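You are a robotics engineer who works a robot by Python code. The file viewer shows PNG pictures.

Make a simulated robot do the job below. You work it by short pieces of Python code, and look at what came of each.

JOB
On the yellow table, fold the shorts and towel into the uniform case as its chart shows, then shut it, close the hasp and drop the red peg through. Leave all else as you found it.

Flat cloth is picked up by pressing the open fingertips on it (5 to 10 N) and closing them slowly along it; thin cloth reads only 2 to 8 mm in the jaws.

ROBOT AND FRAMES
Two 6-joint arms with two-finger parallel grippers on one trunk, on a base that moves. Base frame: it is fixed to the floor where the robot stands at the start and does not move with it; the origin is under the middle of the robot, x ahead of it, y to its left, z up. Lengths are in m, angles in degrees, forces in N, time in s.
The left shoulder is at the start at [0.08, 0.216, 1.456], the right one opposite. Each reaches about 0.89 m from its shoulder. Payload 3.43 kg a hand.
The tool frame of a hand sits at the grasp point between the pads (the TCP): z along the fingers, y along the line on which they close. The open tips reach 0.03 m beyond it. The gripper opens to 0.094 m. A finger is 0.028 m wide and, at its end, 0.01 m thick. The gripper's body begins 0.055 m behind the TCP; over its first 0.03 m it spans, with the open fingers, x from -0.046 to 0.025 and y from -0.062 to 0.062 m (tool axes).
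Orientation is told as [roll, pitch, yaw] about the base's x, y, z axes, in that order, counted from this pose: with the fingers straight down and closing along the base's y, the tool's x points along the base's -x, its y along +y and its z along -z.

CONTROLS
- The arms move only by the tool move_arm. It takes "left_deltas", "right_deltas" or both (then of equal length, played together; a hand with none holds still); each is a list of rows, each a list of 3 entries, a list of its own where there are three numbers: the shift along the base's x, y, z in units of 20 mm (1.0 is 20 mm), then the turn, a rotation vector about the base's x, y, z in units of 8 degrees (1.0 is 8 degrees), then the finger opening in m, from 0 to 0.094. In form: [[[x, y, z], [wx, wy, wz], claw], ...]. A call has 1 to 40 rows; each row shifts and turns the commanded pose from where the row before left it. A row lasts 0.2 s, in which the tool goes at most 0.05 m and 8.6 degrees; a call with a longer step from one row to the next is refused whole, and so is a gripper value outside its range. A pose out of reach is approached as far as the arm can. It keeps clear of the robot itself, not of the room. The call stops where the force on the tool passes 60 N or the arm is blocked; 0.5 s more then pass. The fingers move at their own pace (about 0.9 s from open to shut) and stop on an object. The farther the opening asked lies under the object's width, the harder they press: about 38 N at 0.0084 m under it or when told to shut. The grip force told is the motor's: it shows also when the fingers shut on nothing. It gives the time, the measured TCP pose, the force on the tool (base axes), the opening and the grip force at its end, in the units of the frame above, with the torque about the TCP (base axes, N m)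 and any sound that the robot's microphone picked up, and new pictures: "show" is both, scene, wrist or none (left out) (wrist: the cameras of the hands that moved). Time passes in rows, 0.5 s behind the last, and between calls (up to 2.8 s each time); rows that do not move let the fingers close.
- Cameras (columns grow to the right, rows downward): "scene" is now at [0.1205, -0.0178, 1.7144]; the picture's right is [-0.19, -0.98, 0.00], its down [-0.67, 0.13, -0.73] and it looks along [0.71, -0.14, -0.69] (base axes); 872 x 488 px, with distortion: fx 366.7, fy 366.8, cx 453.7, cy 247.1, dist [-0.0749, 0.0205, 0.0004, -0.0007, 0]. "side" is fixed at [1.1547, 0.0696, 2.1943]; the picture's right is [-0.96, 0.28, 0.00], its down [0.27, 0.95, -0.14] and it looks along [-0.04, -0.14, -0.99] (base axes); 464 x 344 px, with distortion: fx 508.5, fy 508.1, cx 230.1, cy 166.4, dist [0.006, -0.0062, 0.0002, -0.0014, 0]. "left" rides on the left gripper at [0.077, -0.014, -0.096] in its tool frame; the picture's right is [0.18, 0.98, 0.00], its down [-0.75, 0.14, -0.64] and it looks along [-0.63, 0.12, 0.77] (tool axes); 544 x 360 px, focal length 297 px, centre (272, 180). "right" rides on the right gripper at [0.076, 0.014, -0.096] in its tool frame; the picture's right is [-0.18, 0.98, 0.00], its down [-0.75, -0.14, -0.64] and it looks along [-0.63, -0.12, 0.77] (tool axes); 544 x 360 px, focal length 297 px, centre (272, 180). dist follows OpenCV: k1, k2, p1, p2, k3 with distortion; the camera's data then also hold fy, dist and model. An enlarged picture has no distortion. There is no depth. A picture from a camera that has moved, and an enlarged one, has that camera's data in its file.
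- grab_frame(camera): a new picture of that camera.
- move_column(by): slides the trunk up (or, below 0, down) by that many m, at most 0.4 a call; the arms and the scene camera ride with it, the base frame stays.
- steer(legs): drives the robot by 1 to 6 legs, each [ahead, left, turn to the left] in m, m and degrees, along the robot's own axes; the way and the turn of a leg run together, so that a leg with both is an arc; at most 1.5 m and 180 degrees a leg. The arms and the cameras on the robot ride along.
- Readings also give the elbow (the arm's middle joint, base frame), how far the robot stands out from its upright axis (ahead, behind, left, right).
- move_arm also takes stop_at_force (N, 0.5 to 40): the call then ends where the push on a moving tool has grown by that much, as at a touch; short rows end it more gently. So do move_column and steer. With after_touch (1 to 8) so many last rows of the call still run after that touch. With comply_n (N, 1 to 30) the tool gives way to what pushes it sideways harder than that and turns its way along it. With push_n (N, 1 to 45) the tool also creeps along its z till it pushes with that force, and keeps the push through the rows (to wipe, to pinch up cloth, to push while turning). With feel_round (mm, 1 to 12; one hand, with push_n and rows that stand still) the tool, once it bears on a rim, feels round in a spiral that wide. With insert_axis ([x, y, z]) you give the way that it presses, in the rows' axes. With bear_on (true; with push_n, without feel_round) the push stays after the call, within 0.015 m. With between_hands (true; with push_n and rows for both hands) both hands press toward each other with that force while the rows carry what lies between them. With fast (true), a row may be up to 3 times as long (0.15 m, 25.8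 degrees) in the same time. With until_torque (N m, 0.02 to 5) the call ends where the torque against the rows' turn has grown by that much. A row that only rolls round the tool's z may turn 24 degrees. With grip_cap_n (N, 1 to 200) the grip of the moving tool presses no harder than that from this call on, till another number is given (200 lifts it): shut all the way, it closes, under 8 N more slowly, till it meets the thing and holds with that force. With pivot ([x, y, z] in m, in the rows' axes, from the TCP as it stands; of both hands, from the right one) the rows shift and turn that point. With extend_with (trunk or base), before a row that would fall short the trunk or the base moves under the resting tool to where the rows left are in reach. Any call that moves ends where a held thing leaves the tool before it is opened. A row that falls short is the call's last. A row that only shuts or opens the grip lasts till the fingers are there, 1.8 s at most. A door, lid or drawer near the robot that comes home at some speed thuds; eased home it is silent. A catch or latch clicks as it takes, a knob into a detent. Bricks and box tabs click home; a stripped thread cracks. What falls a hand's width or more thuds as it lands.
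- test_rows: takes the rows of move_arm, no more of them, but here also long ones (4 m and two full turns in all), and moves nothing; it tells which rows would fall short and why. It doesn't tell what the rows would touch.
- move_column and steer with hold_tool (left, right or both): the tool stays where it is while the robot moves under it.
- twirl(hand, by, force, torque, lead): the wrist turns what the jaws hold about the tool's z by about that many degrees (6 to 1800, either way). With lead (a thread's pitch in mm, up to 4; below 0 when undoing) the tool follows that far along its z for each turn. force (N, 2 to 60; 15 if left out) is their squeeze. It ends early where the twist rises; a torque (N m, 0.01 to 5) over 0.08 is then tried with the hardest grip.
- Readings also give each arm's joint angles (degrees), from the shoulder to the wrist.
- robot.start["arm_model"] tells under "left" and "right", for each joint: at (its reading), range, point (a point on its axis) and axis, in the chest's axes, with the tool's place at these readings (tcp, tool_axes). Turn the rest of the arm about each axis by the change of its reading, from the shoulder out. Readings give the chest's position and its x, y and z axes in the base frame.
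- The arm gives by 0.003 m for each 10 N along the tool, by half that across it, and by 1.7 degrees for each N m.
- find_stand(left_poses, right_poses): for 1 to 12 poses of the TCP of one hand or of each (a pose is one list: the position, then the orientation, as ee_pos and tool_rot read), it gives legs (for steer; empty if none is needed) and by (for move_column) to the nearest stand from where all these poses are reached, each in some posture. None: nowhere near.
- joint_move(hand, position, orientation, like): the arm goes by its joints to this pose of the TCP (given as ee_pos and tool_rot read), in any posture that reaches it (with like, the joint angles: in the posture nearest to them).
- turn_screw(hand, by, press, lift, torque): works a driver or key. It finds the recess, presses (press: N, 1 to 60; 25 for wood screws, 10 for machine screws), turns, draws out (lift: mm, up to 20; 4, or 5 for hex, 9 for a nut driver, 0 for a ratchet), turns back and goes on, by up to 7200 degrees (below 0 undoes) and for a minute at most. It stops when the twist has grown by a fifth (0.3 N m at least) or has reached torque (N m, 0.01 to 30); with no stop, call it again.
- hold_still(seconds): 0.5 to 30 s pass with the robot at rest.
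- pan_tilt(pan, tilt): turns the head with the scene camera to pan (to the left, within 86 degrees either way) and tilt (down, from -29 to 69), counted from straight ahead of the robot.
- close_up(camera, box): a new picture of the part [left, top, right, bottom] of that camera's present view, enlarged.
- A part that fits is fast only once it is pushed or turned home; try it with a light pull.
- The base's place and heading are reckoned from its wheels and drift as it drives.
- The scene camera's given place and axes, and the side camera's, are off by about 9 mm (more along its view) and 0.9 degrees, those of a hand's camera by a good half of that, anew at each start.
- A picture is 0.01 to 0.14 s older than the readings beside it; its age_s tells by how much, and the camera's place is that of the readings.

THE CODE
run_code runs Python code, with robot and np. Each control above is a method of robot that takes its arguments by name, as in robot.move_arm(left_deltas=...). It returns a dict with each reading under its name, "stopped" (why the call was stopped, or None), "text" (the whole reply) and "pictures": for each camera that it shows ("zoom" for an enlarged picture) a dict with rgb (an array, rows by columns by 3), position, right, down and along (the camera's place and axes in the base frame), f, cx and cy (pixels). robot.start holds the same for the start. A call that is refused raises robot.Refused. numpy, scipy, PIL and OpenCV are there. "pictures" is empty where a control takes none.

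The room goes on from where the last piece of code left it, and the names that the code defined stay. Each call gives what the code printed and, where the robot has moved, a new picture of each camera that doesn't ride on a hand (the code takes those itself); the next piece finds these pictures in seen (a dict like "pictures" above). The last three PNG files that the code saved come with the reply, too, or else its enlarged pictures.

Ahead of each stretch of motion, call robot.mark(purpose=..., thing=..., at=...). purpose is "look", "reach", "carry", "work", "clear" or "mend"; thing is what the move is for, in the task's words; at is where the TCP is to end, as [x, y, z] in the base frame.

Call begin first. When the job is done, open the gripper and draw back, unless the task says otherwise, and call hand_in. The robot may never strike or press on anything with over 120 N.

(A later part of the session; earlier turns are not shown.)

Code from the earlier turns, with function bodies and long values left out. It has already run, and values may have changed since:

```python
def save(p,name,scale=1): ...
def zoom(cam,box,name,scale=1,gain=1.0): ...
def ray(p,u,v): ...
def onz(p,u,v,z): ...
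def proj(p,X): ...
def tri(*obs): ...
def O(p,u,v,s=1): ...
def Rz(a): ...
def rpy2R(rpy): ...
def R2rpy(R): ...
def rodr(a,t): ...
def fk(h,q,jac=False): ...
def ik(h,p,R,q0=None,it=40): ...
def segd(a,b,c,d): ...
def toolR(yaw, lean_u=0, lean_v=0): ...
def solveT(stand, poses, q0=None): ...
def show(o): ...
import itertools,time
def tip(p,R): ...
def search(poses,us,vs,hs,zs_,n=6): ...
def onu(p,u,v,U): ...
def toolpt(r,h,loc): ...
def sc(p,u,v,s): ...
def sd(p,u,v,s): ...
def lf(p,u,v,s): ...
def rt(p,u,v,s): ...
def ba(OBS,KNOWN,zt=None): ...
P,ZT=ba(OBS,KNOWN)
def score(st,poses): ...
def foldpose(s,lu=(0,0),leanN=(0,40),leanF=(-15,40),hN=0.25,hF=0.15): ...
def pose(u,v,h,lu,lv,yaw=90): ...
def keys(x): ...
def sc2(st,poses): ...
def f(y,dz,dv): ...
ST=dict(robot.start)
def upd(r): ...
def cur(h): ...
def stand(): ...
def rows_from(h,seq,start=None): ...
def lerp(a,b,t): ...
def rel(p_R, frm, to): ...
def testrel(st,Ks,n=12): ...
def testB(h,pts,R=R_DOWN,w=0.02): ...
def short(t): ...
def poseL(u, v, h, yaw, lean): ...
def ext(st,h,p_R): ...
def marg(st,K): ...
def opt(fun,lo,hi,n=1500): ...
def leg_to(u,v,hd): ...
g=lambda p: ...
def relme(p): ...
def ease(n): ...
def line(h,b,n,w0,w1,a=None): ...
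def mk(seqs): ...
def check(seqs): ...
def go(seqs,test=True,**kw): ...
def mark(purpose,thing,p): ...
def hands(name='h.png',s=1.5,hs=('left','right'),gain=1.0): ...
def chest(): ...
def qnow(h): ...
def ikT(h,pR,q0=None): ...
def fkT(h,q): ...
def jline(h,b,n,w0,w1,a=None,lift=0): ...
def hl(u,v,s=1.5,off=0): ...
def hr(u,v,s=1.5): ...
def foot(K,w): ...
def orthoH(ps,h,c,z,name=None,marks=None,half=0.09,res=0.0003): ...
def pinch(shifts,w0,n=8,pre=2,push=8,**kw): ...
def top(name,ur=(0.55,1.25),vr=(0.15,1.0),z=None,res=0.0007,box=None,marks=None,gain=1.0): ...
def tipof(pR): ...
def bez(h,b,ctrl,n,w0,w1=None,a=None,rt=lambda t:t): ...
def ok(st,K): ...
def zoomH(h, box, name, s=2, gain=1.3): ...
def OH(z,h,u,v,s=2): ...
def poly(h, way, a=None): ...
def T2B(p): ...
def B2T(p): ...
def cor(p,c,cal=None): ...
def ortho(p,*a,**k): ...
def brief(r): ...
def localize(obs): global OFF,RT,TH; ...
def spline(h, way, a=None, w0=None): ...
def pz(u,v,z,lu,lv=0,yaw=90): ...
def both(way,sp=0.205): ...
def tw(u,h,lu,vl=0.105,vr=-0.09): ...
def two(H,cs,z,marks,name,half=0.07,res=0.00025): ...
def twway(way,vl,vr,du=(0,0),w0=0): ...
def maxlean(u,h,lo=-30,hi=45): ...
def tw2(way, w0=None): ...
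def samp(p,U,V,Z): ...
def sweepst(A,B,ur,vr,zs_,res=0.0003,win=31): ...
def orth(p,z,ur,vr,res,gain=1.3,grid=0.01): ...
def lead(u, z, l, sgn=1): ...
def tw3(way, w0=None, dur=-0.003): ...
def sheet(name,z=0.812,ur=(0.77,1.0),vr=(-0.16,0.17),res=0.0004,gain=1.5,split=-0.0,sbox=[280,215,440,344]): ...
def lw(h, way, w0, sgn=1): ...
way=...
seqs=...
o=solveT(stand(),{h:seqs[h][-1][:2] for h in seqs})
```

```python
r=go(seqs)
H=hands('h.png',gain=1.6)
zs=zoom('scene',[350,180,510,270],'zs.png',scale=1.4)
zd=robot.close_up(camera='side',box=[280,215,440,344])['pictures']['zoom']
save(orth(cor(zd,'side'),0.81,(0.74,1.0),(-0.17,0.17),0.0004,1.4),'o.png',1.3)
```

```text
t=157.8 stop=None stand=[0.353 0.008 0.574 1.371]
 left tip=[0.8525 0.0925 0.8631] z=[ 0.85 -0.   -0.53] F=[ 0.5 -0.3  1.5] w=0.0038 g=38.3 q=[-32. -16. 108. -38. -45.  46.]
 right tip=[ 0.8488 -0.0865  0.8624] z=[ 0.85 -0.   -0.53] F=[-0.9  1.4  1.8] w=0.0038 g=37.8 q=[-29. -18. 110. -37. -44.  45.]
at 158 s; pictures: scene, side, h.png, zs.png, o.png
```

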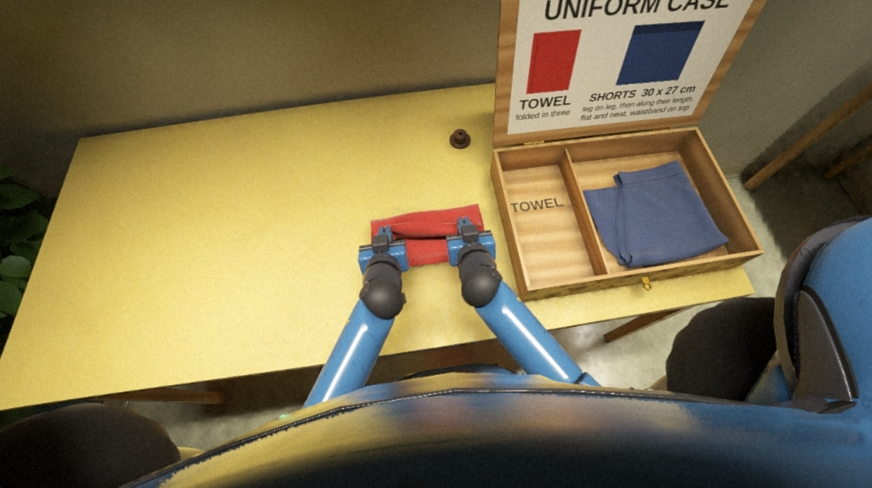

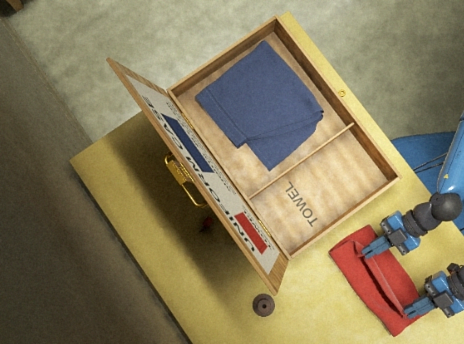

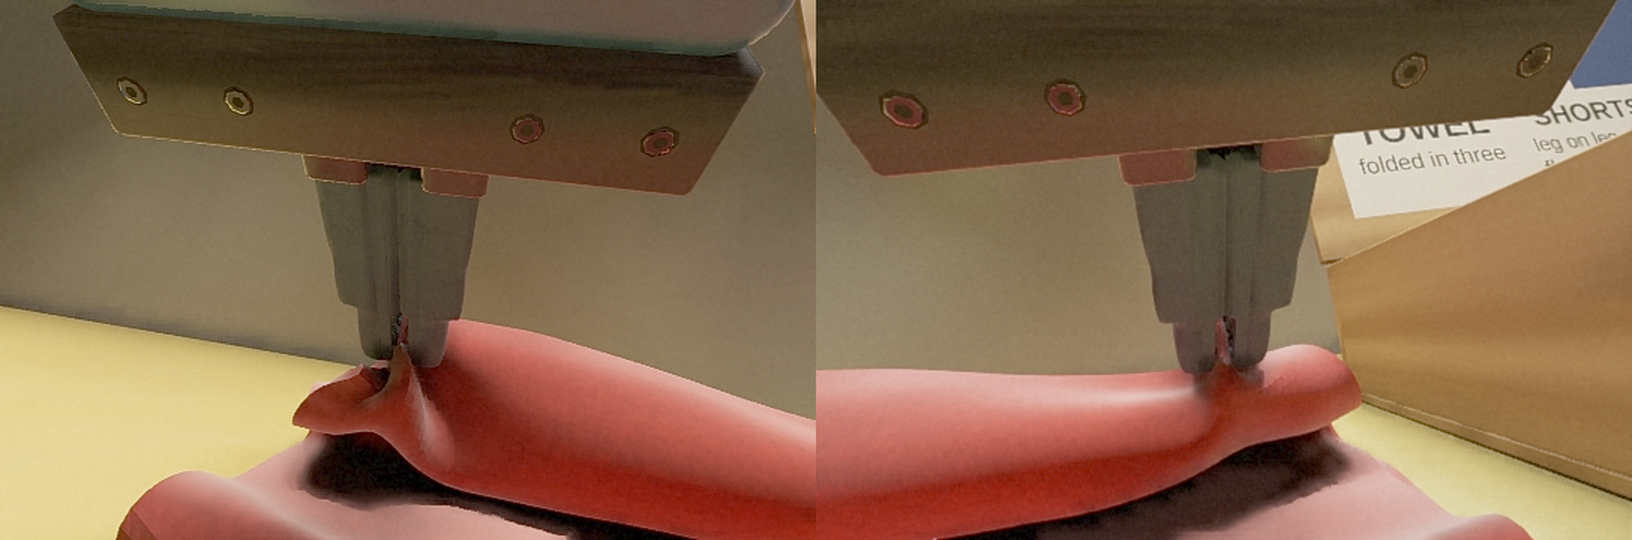

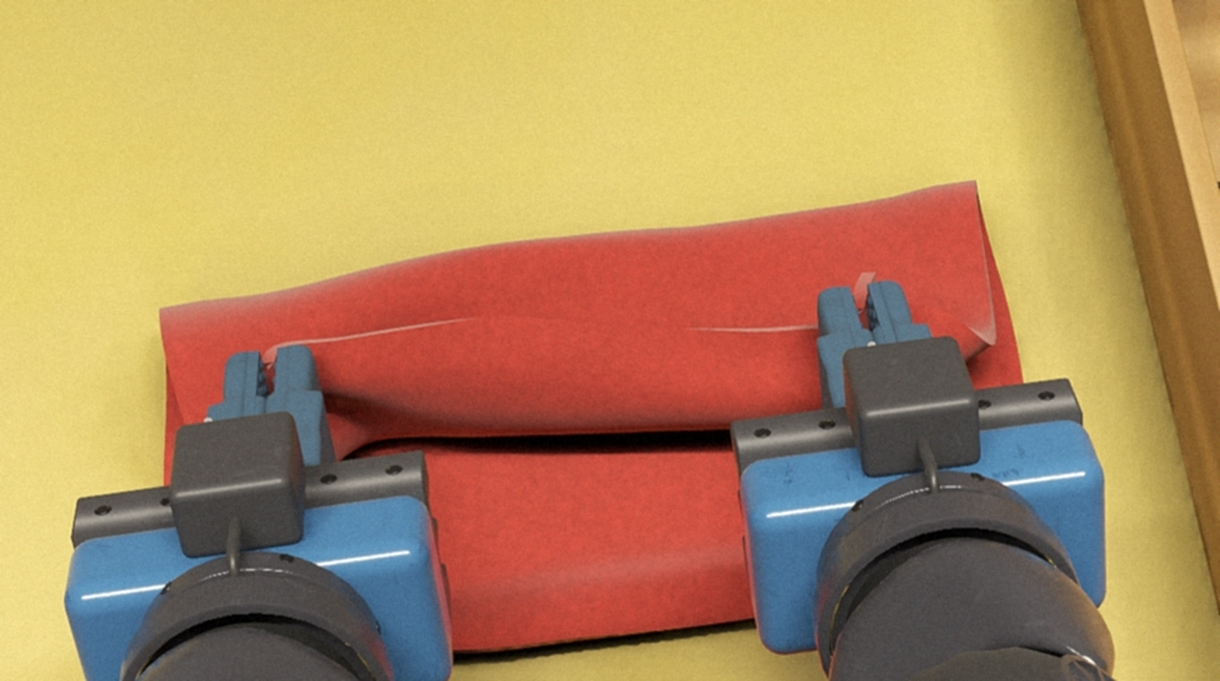

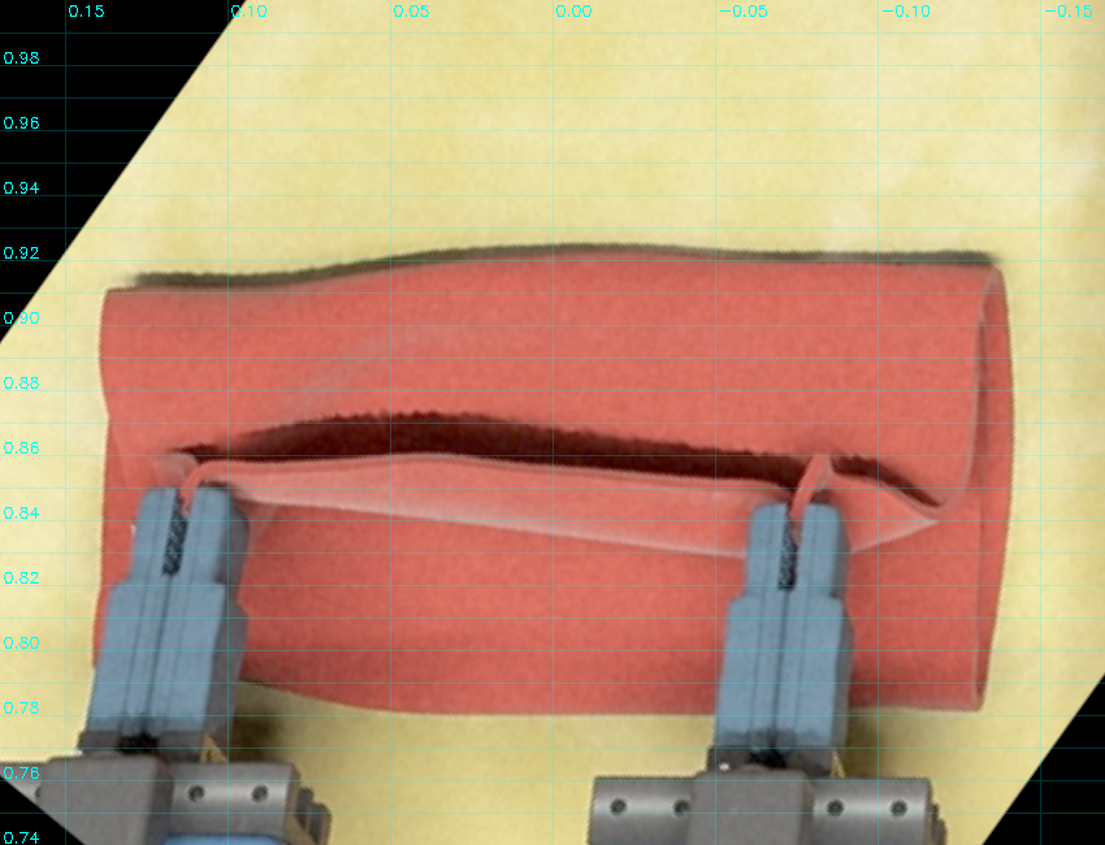

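```python
mark('clear','towel: let the far third drop flat',[0.77,0.105,0.895])
way=[(0.833,0.857,-68,0,3,0),(0.827,0.858,-68,0.001,1,0.018),(0.817,0.860,-67,0.007,1,0.03),(0.800,0.866,-62,0.012,2,0.04),(0.782,0.876,-45,0.012,4,0.045)]
seqs={'left':lw('left',[(u+0.003,z,l,0.092+d,n,w) for u,z,l,d,n,w in way],0,sgn=-1),'right':lw('right',[(u,z,l,-0.087-d,n,w) for u,z,l,d,n,w in way],0,sgn=-1)}
for s in seqs['left']: print(np.round(tipof(s[:2]),3),round(s[2],3),np.round(s[0]+s[1]@np.array([0.077,-0.014,-0.096]),3))
r=go(seqs)
H=hands('h.png',gain=1.4)
zs=zoom('scene',[350,190,510,280],'zs.png',scale=1.4)
zd=robot.close_up(camera='side',box=[280,215,440,344])['pictures']['zoom']
save(orth(cor(zd,'side'),0.81,(0.74,1.0),(-0.17,0.17),0.0004,1.4),'o.png',1.3)
```

```text
[0.85  0.092 0.866] 0.0 [0.703 0.078 0.854]
[0.846 0.092 0.868] 0.0 [0.7   0.078 0.847]
[0.841 0.092 0.87 ] 0.0 [0.696 0.078 0.846]
[0.835 0.093 0.871] 0.018 [0.69  0.079 0.847]
[0.825 0.099 0.873] 0.03 [0.679 0.085 0.851]
[0.817 0.102 0.876] 0.035 [0.67  0.088 0.859]
[0.81  0.104 0.878] 0.04 [0.662 0.09  0.87 ]
[0.804 0.104 0.881] 0.041 [0.657 0.09  0.88 ]
[0.8   0.104 0.883] 0.042 [0.653 0.09  0.893]
[0.797 0.104 0.884] 0.044 [0.651 0.09  0.906]
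[0.795 0.104 0.886] 0.045 [0.651 0.09  0.921]
t=160.6 stop=None stand=[0.353 0.008 0.574 1.371]
 left tip=[0.7944 0.1039 0.8858] z=[ 0.71  0.   -0.71] F=[-1.5  1.4 -0.2] w=0.0454 g=0.0 q=[-32. -20. 123. -24. -65.  35.]
 right tip=[ 0.7922 -0.0999  0.8858] z=[ 0.71 -0.   -0.71] F=[-1.5  2.3  0.5] w=0.0457 g=0.1 q=[-29. -22. 124. -23. -63.  33.]
at 161 s; pictures: scene, side, h.png, zs.png, o.png
```

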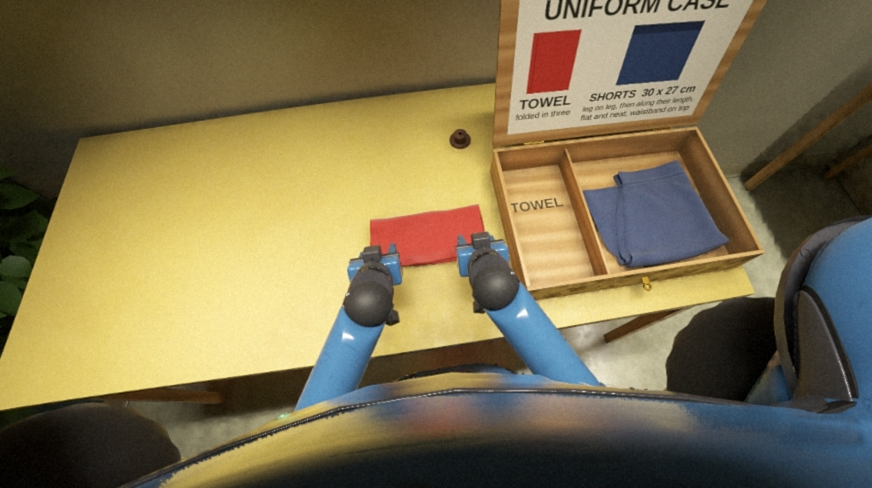

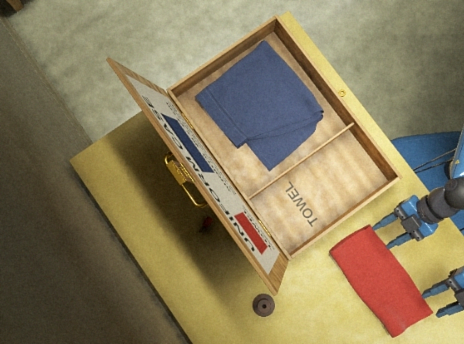

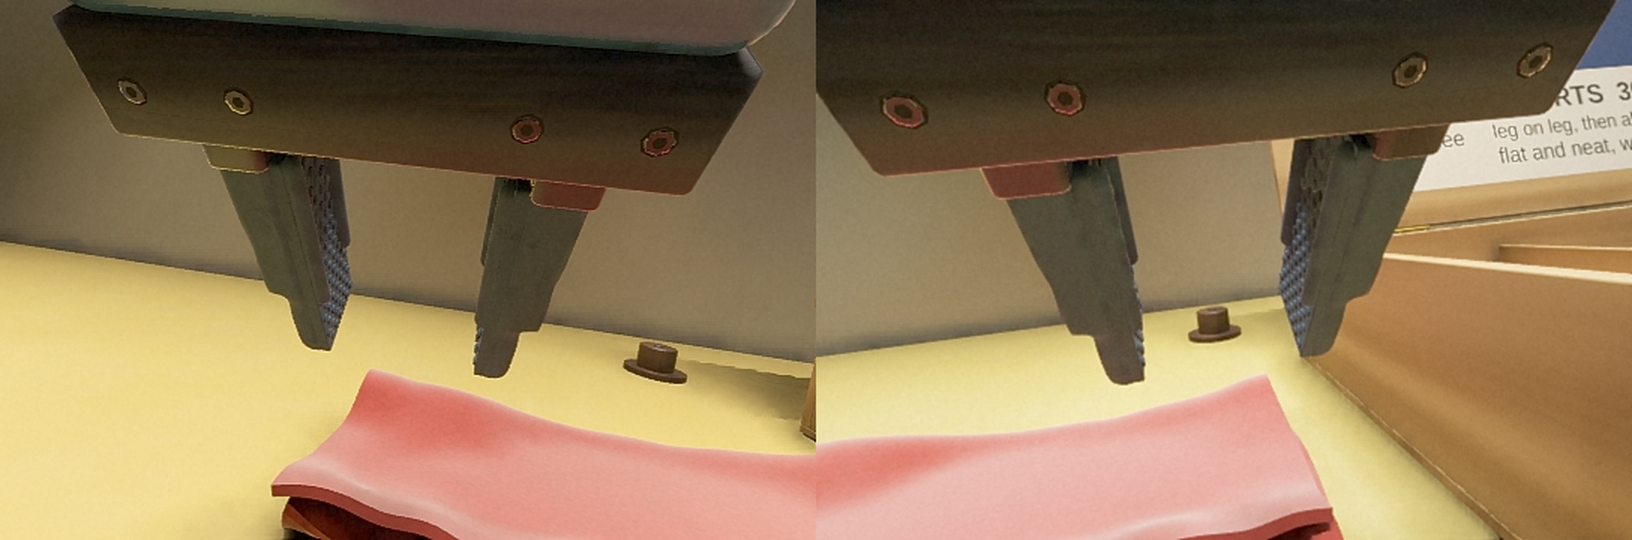

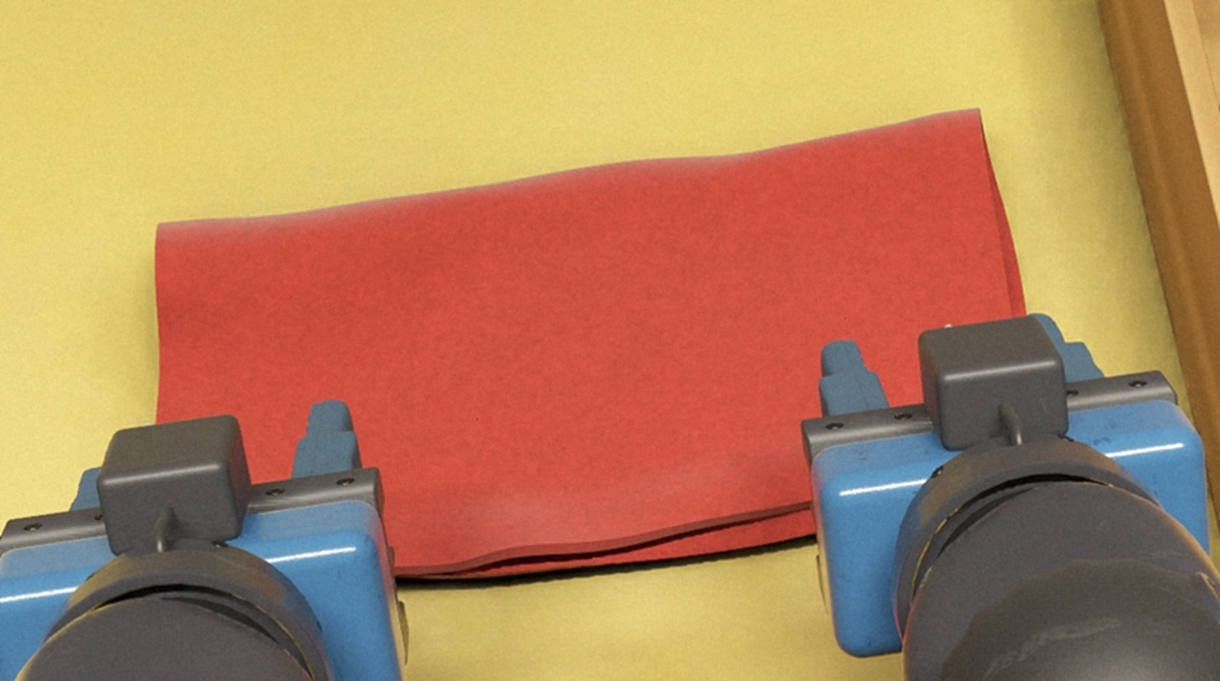

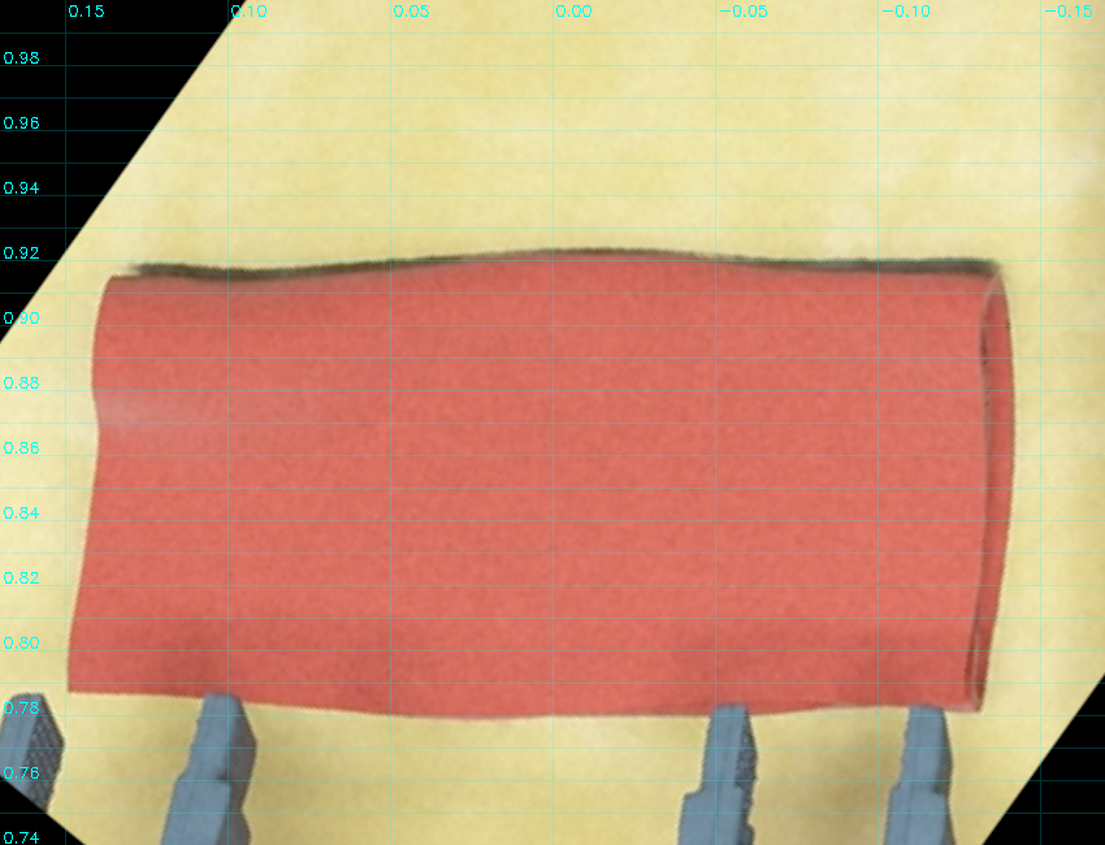

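```python
print(np.round(toolR(-90,0,0),2),np.round(toolR(-90,0,20),2))
```

```text
[[-0.  1.  0.]
 [ 1.  0.  0.]
 [ 0.  0. -1.]] [[-0.    1.    0.  ]
 [ 0.94  0.   -0.34]
 [-0.34 -0.   -0.94]]
at 161 s; pictures: none, as the robot has not moved
```

```python
UC=0.837;HS=0.088
def KK(u,v,z,yaw,lean,hs=HS):
    e=Rz(np.radians(yaw))@np.array([0,1.,0])
    return {'left':poseL(u+hs*e[0],v+hs*e[1],z-ZT,yaw,lean),'right':poseL(u-hs*e[0],v-hs*e[1],z-ZT,yaw,lean)}
def keysT(l1,l2):
    return [KK(UC,-0.30,1.03,-90,l1),KK(UC,-0.32,0.93,-90,l2),KK(UC,-0.226,0.822,-90,0)]
def fT(x):
    st=(x[0],x[1],x[2],x[3]);m=min(marg(st,K)[0] for K in keysT(x[4],x[5]))
    return min(m,1.0)-0.012*x[4]-0.008*x[5]
t0=time.time()
b,bv=opt(fT,[0.25,-0.35,-70,1.33,0,0],[0.385,0.15,-10,1.505,35,25],n=420)
print(np.round(b,3),bv,time.time()-t0)
for K in keysT(b[4],b[5]): m,o=marg(tuple(b[:4]),K);print(round(m,2),[round(ext(tuple(b[:4]),h,K[h]),3) for h in K]);show(o)
```

```text
[  0.353   0.105 -51.507   1.442  22.118   3.435] 0.6956541689558905 8.125550985336304
0.99 [np.float64(0.56), np.float64(0.564)]
   left e0.0001 [  4.  31.  83.  15. -97. -38.] mg 18 el [0.72 0.01 1.15] wr [ 0.92 -0.21  1.25]
   right e0.0000 [ -38.   32.   82.  -23. -107.   69.] mg 8 el [ 0.45 -0.14  1.15] wr [ 0.75 -0.21  1.25]
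   dist 0.138
1.01 [np.float64(0.66), np.float64(0.623)]
   left e0.0000 [ -2.  45.  43.   2. -85. -36.] mg 30 el [ 0.74 -0.05  1.21] wr [ 0.92 -0.31  1.16]
   right e0.0000 [-29.  35.  61.  -3. -95.  67.] mg 20 el [ 0.45 -0.18  1.17] wr [ 0.75 -0.31  1.16]
   dist 0.142
0.99 [np.float64(0.66), np.float64(0.657)]
   left e0.0000 [  3.  34.  43.  -0. -77. -41.] mg 38 el [0.73 0.   1.16] wr [ 0.92 -0.23  1.06]
   right e0.0001 [-37.  33.  45.   0. -78.  75.] mg 37 el [ 0.46 -0.15  1.16] wr [ 0.75 -0.23  1.06]
   dist 0.135
at 161 s; pictures: none, as the robot has not moved
```

```python
mark('reach','towel: near edge, all three layers',[0.803,0.107,0.84])
seqs={'left':spline('left',[(pz(0.800,0.106,0.850,-15,0,0),5,0.05),(pz(0.803,0.107,0.824,0,0,0),4,0.05),(pz(0.803,0.107,0.8075,0,0,0),4,0.05)],w0=0.045),
      'right':spline('right',[(pz(0.795,-0.095,0.850,-15,0,0),5,0.05),(pz(0.796,-0.093,0.824,0,0,0),4,0.05),(pz(0.796,-0.093,0.8075,0,0,0),4,0.05)],w0=0.045)}
r=go(seqs)
H=hands('h.png',gain=1.5)
```

```text
t=163.7 stop=None stand=[0.353 0.008 0.574 1.371]
 left tip=[0.8037 0.1066 0.8105] z=[-0. -0. -1.] F=[ 0.  -0.5  9. ] w=0.0503 g=0.0 q=[ -18.    5.   97.    0. -102.   18.]
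 right tip=[ 0.7962 -0.0931  0.8104] z=[ 0.  0. -1.] F=[0.7 0.1 8.3] w=0.0486 g=0.0 q=[ -17.    3.   99.    0. -103.   17.]
at 164 s; pictures: scene, side, h.png
```

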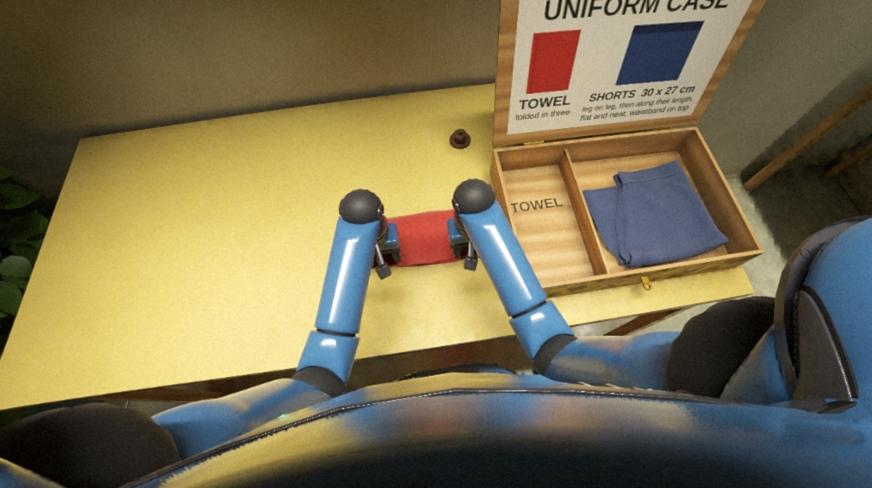

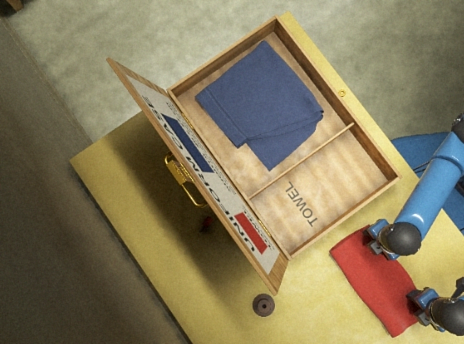

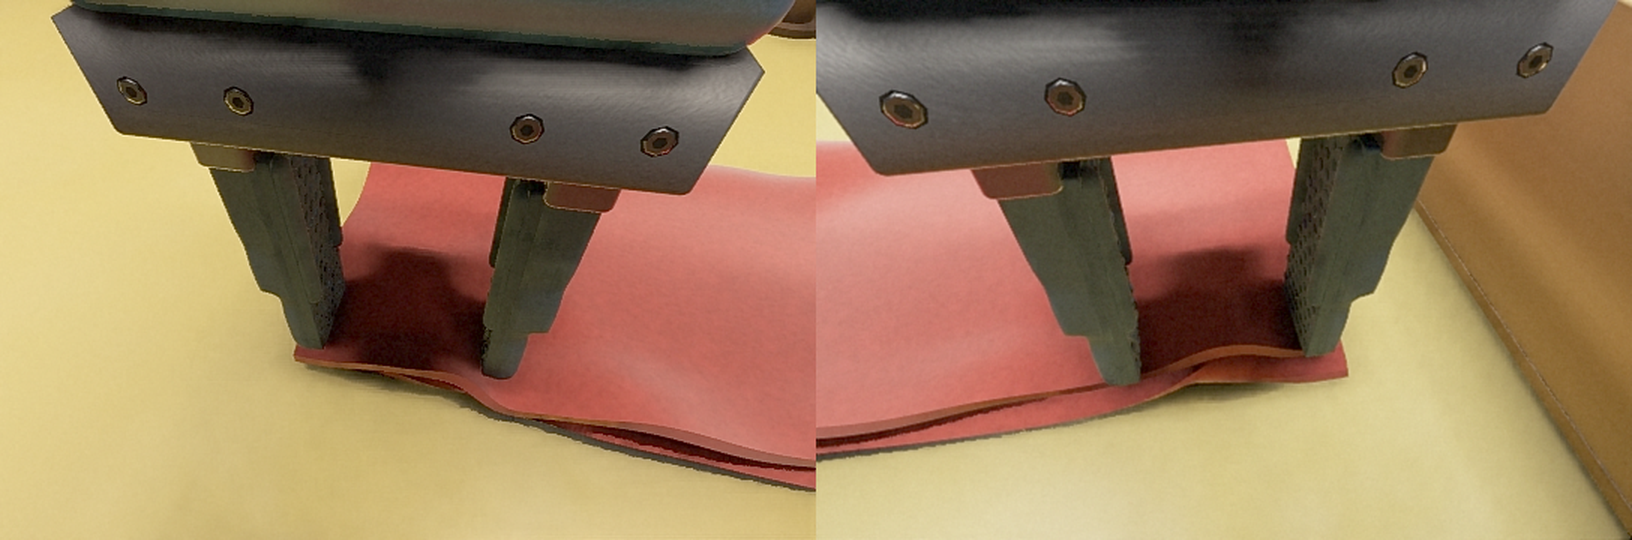

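```python
mark('work','towel: pinch all three layers',[0.803,0.093,0.84])
r=pinch({'left':[0,-0.014,0],'right':[0,0.014,0]},0.05,n=7,pre=1,push=9)
H=hands('h.png',gain=1.6)
zl=zoomH('left',[180,170,380,303],'zl.png',s=1.6,gain=1.8)
zr=zoomH('right',[170,170,370,303],'zr.png',s=1.6,gain=1.8)
```

```text
t=166.2 stop=None stand=[0.353 0.008 0.574 1.371]
 left tip=[0.8032 0.0939 0.8106] z=[ 0.01  0.   -1.  ] F=[-0.3  2.6  8.2] w=0.0116 g=37.7 q=[ -20.    6.   96.    0. -102.   20.]
 right tip=[ 0.7963 -0.0795  0.811 ] z=[ 0. -0. -1.] F=[-1.  -0.8 10.3] w=0.0120 g=36.7 q=[ -19.    4.   99.   -0. -103.   19.] {'left_mean force': [-1.33, 2.57, 8.3], 'right_mean force': [-0.04, -1.1, 9.97]}
at 166 s; pictures: scene, side, h.png, zl.png, zr.png
```

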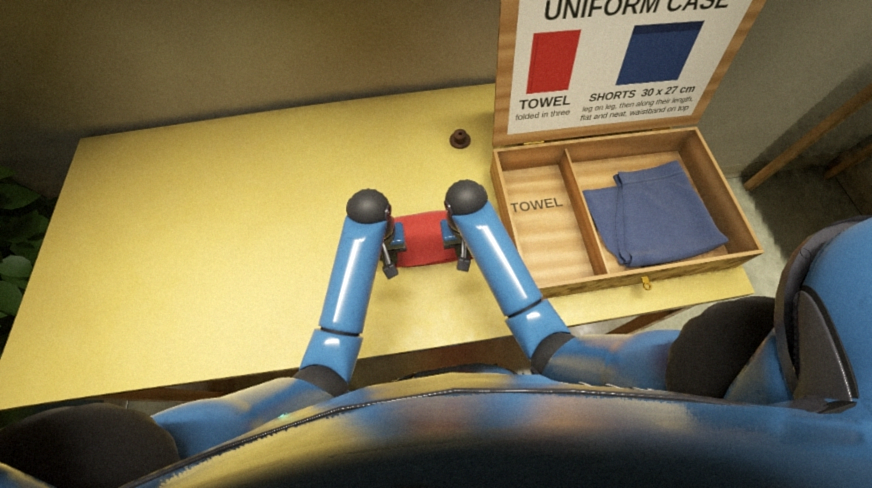

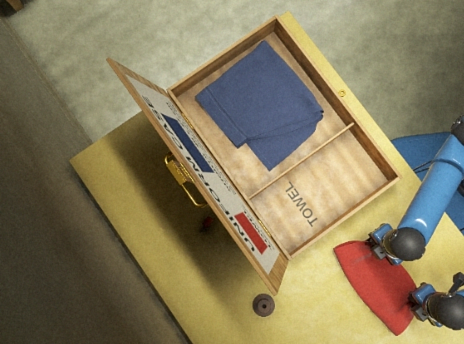

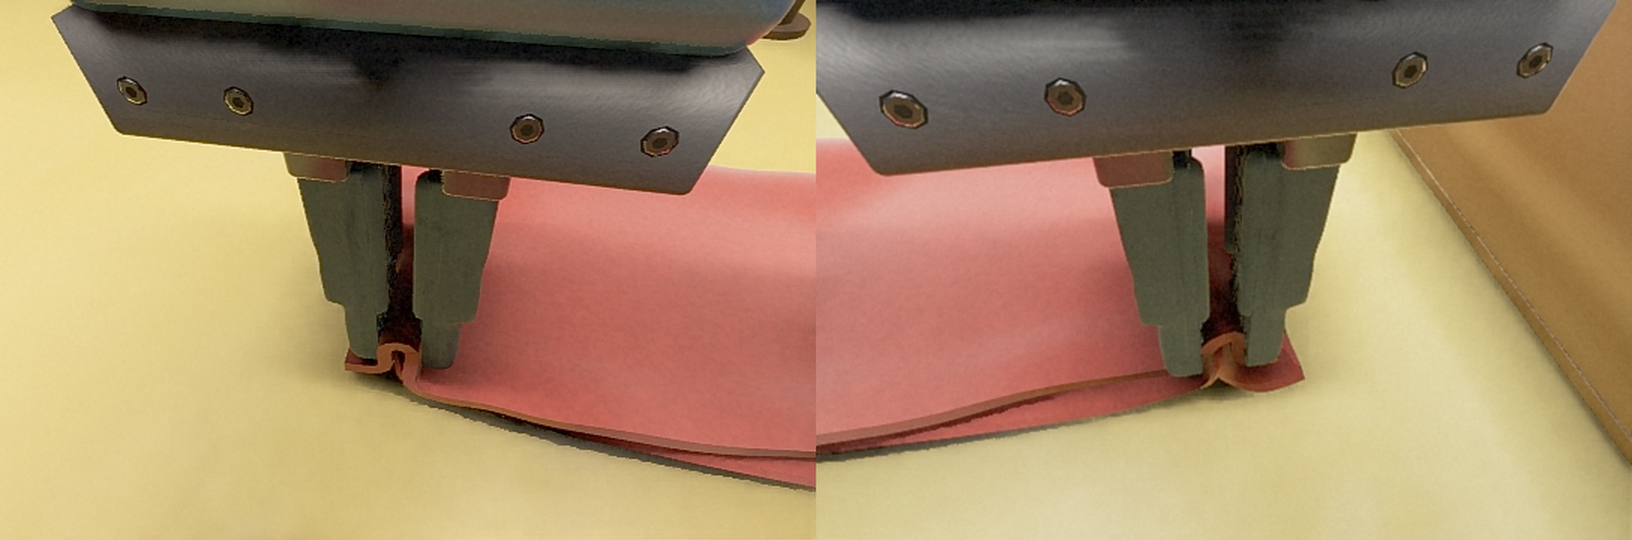

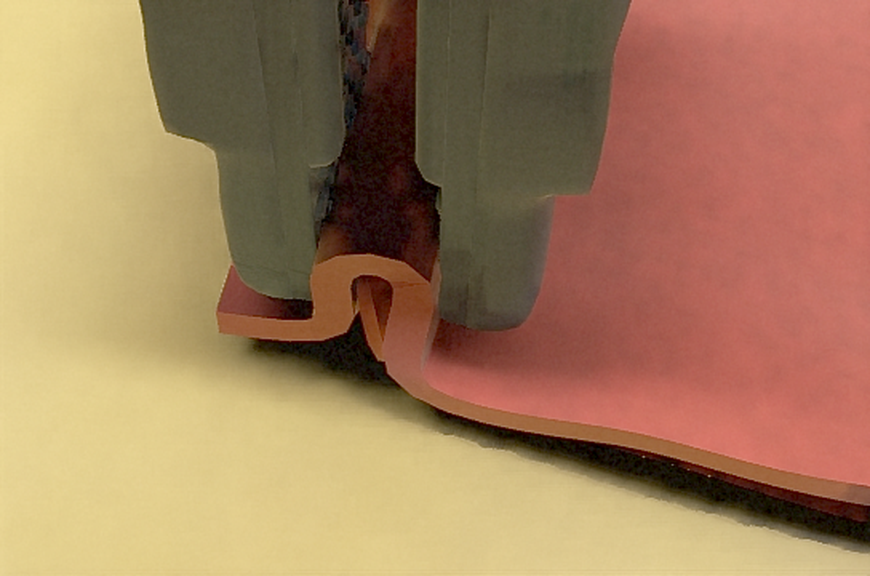

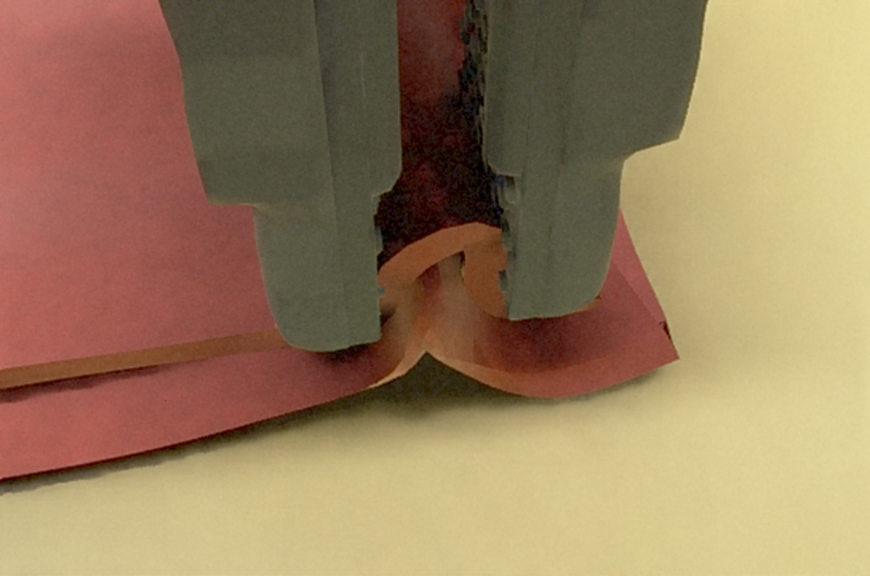

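```python
def KK(u,v,z,yaw,lean,hs=0.0867,sk=0.0035):
    M=Rz(np.radians(yaw));a=M@np.array([sk,hs,0])
    return {'left':poseL(u+a[0],v+a[1],z-ZT,yaw,lean),'right':poseL(u-a[0],v-a[1],z-ZT,yaw,lean)}
me=stand()
for u,z in [(0.81,0.85),(0.835,0.89),(0.86,0.93),(0.885,0.975),(0.90,0.975),(0.92,0.975)]:
    print(u,z,[(l,round(marg(me,KK(u,0.007,z,0,l))[0],1)) for l in (0,5,10,15,20,25,30)])
for st in [(0.353,0.105,-51.5,1.442),(0.353,0.06,-50,1.442),(0.353,0.02,-48,1.442),(0.36,0.06,-52,1.45),(0.36,0.08,-54,1.45),(0.36,0.08,-50,1.45)]:
    print(st,[round(marg(st,K)[0],2) for K in [KK(UC,-0.30,1.04,-90,24),KK(UC,-0.31,0.98,-90,14),KK(UC,-0.32,0.93,-90,4),KK(UC,-0.27,0.87,-90,0),KK(UC,-0.233,0.822,-90,0)]])
```

```text
0.81 0.85 [(0, np.float64(0.6)), (5, np.float64(1.3)), (10, np.float64(2.1)), (15, np.float64(2.9)), (20, np.float64(2.9)), (25, np.float64(2.9)), (30, np.float64(2.9))]
0.835 0.89 [(0, np.float64(-0.3)), (5, np.float64(0.3)), (10, np.float64(1.1)), (15, np.float64(1.9)), (20, np.float64(2.7)), (25, np.float64(2.9)), (30, np.float64(2.9))]
0.86 0.93 [(0, np.float64(-17.0)), (5, np.float64(-5.2)), (10, np.float64(0.1)), (15, np.float64(0.8)), (20, np.float64(1.7)), (25, np.float64(2.6)), (30, np.float64(2.9))]
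0.885 0.975 [(0, np.float64(-35.0)), (5, np.float64(-23.7)), (10, np.float64(-11.3)), (15, np.float64(-0.2)), (20, np.float64(0.6)), (25, np.float64(1.4)), (30, np.float64(2.3))]
0.9 0.975 [(0, np.float64(-30.2)), (5, np.float64(-19.4)), (10, np.float64(-7.6)), (15, np.float64(-0.0)), (20, np.float64(0.7)), (25, np.float64(1.5)), (30, np.float64(2.5))]
0.92 0.975 [(0, np.float64(-23.4)), (5, np.float64(-13.4)), (10, np.float64(-2.3)), (15, np.float64(0.2)), (20, np.float64(0.9)), (25, np.float64(1.7)), (30, np.float64(2.6))]
(0.353, 0.105, -51.5, 1.442) [np.float64(0.85), np.float64(0.89), np.float64(1.0), np.float64(0.8), np.float64(0.7)]
(0.353, 0.06, -50, 1.442) [np.float64(0.3), np.float64(0.68), np.float64(0.83), np.float64(0.59), np.float64(0.38)]
(0.353, 0.02, -48, 1.442) [np.float64(-0.19), np.float64(0.46), np.float64(0.6), np.float64(0.31), np.float64(0.03)]
(0.36, 0.06, -52, 1.45) [np.float64(0.52), np.float64(0.7), np.float64(0.86), np.float64(0.62), np.float64(0.39)]
(0.36, 0.08, -54, 1.45) [np.float64(0.81), np.float64(0.79), np.float64(0.94), np.float64(0.73), np.float64(0.53)]
(0.36, 0.08, -50, 1.45) [np.float64(0.57), np.float64(0.83), np.float64(0.98), np.float64(0.81), np.float64(0.66)]
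at 166 s; pictures: none, as the robot has not moved
```

```python
def kway(way,w0=0): return {h:spline(h,[(K[h],n,w) for K,n,w in way],w0=w0) for h in ('left','right')}
mark('carry','towel: into its compartment',[0.93,-0.237,0.852])
seqs=kway([(KK(0.806,0.007,0.835,0,1),3,0),(KK(0.832,0.007,0.885,0,6),4,0),(KK(0.868,0.007,0.935,0,13),4,0),(KK(0.90,0.007,0.972,0,20),4,0)])
r=go(seqs)
if min(ST['left_gripper_width'],ST['right_gripper_width'])>0.008 and not r['stopped']:
    r=brief(robot.move_column(by=0.071))
H=hands('h.png',gain=1.5)
zs=zoom('scene',[340,140,520,260],'zs.png',scale=1.4)
zd=zoom('side',[280,215,440,344],'zd.png',scale=2)
```

```text
t=169.7 stop=None stand=[0.353 0.008 0.574 1.371]
 left tip=[0.9036 0.0932 0.9679] z=[ 0.34  0.   -0.94] F=[ 0.9  0.4 -0.3] w=0.0113 g=36.2 q=[ -19.   16.  110.   -7. -107.   16.]
 right tip=[ 0.8968 -0.0788  0.9687] z=[ 0.34  0.   -0.94] F=[-0.7 -0.3 -0.5] w=0.0115 g=35.3 q=[ -18.   14.  113.   -6. -108.   16.] 
t=171.1 stop=None stand=[0.353 0.008 0.574 1.441]
 left tip=[0.9031 0.093  1.0384] z=[ 0.34  0.   -0.94] F=[-1.1  0.5  1. ] w=0.0113 g=35.9 q=[ -19.   16.  110.   -7. -108.   16.]
 right tip=[ 0.8958 -0.0792  1.0393] z=[ 0.34  0.   -0.94] F=[ 0.8  2.3 -0.6] w=0.0115 g=35.4 q=[ -18.   14.  113.   -6. -108.   16.]
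at 172 s; pictures: scene, side, h.png, zs.png, zd.png
```

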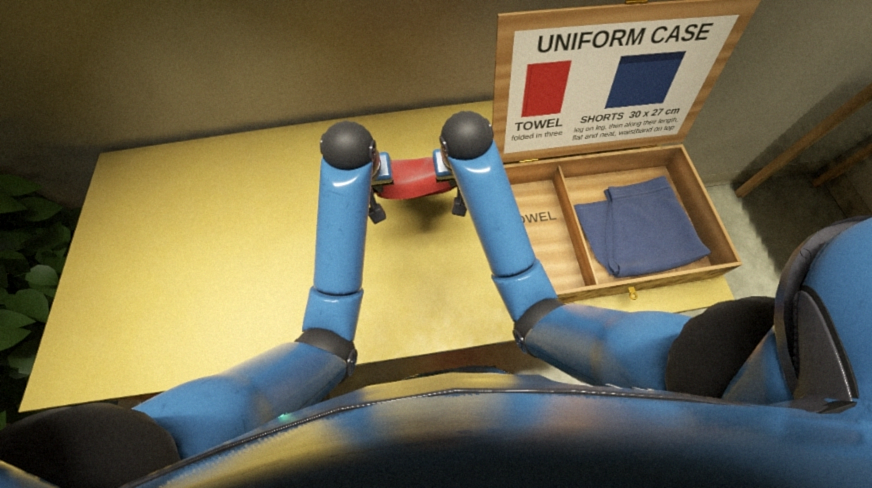

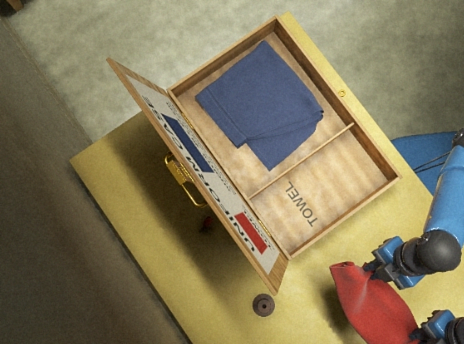

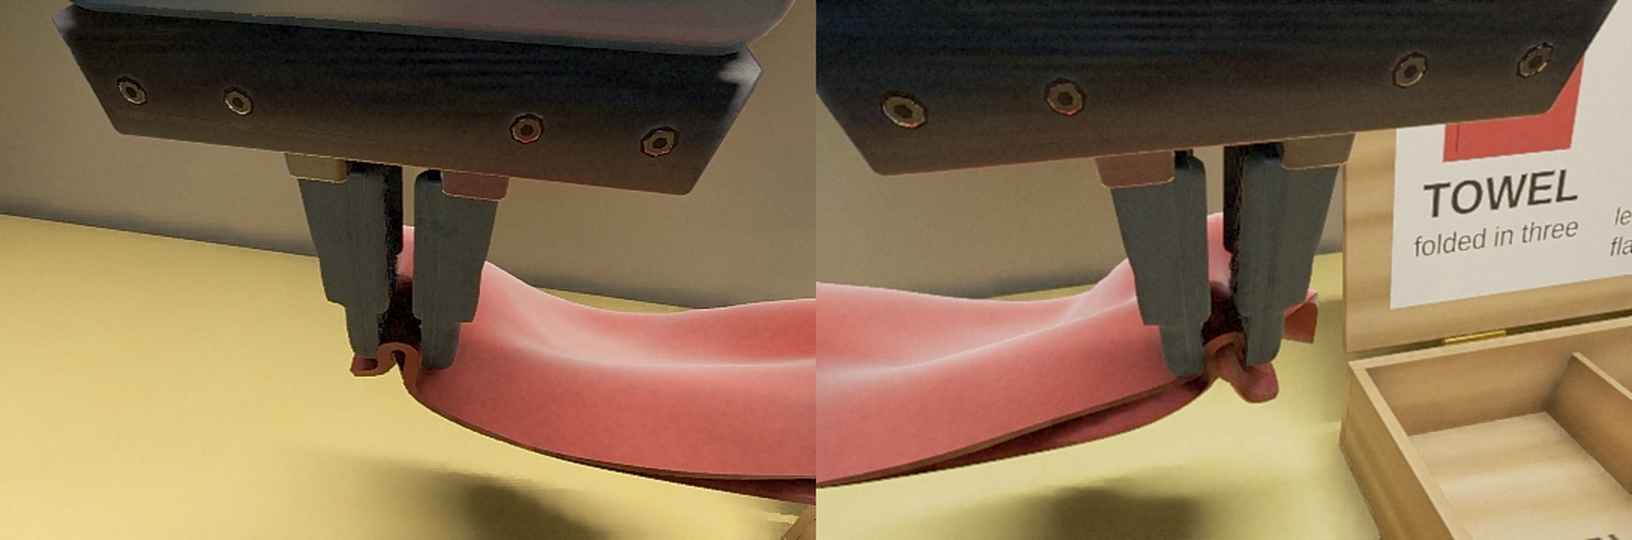

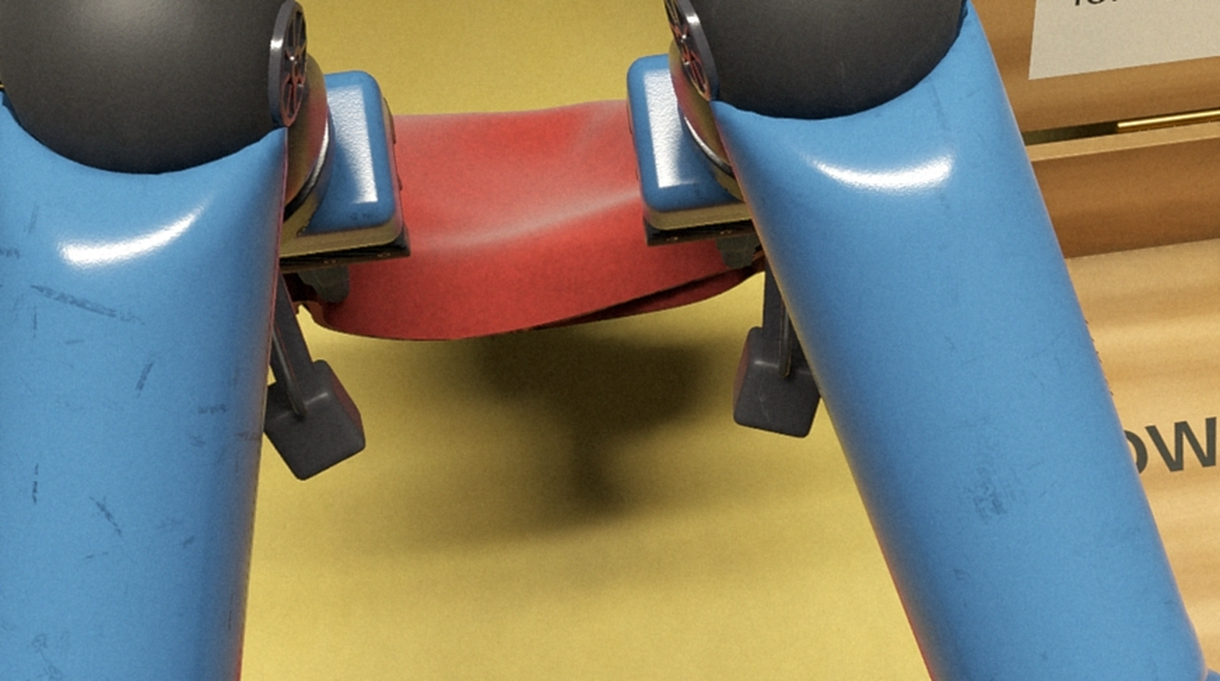

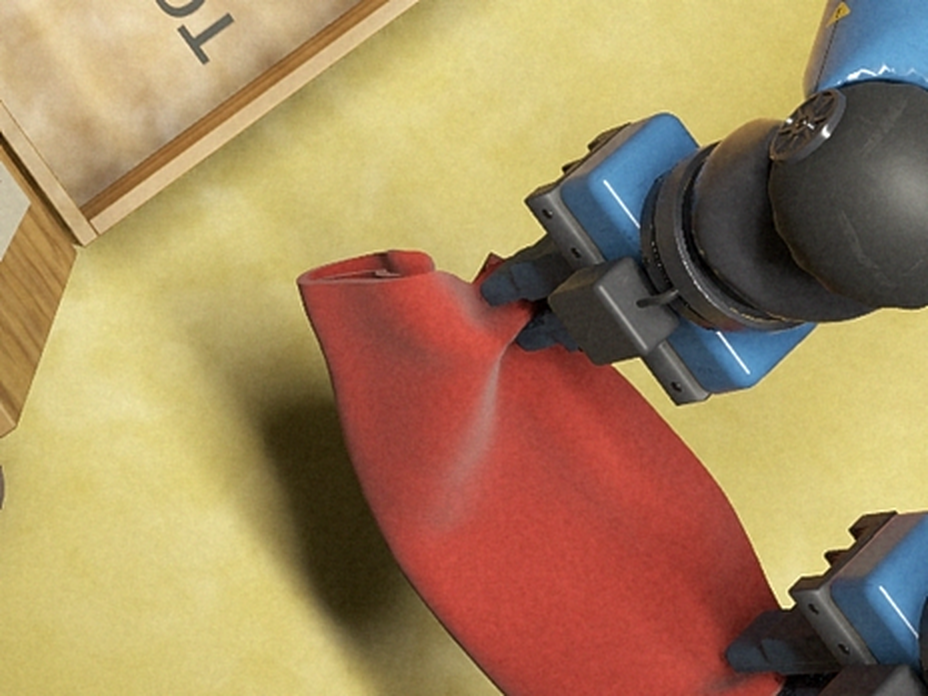

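```python
Sd=cor(zd,'side');Ss=cor(zs,'scene')
for z in (0.96,0.98,1.0,1.02,1.04):
    print(z,'side corner',np.round(B2T(onz(*O(Sd,300,280,2),z)),3),'side mid',np.round(B2T(onz(*O(Sd,440,625,2),z)),3),'side near mid',np.round(B2T(onz(*O(Sd,700,470,2),z)),3),'scene mid',np.round(B2T(onz(*O(Ss,510,111,1.4),z)),3),'scene near',np.round(B2T(onz(*O(Ss,520,333,1.4),z)),3))
X,e=tri(O(Sd,400,253,2),(cor(H['right'],'right'),)+tuple(hr(1315,300)) if False else O(Sd,400,253,2)) if False else (None,None)
leg=leg_to(0.353,0.10,-51.5);print(leg)
me=stand();print(ST.keys())
```

```text
0.96 side corner [ 0.957 -0.126  0.96 ] side mid [0.997 0.026 0.96 ] side near mid [0.865 0.04  0.96 ] scene mid [1.022 0.013 0.96 ] scene near [0.911 0.02  0.96 ]
0.98 side corner [ 0.959 -0.129  0.98 ] side mid [0.998 0.02  0.98 ] side near mid [0.869 0.035 0.98 ] scene mid [1.007 0.012 0.98 ] scene near [0.899 0.02  0.98 ]
1.0 side corner [ 0.962 -0.132  1.   ] side mid [1.    0.015 1.   ] side near mid [0.873 0.029 1.   ] scene mid [0.991 0.012 1.   ] scene near [0.886 0.019 1.   ]
1.02 side corner [ 0.965 -0.135  1.02 ] side mid [1.002 0.009 1.02 ] side near mid [0.877 0.023 1.02 ] scene mid [0.975 0.011 1.02 ] scene near [0.874 0.018 1.02 ]
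1.04 side corner [ 0.967 -0.138  1.04 ] side mid [1.004 0.004 1.04 ] side near mid [0.881 0.017 1.04 ] scene mid [0.96  0.011 1.04 ] scene near [0.861 0.018 1.04 ]
[-0.04052772638507189, 0.08592363011499922, -52.07412303185166]
dict_keys(['stopped', 'text', 't', 'left_ee_pos', 'left_tool_rot', 'left_contact_force', 'left_moment', 'left_gripper_width', 'left_finger_force', 'left_joint angles', 'left_elbow', 'right_ee_pos', 'right_tool_rot', 'right_contact_force', 'right_moment', 'right_gripper_width', 'right_finger_force', 'right_joint angles', 'right_elbow', 'trunk travel left (down, up)', 'robot x, y, heading', 'stands out', 'chest position', 'chest axes', 'head pan, tilt', 'pictures', 'arm_model', 'cut short', "left joints allow a turn about the tool's z of", "right joints allow a turn about the tool's z of", 'left_mean force', 'right_mean force'])
at 172 s; pictures: none, as the robot has not moved
```

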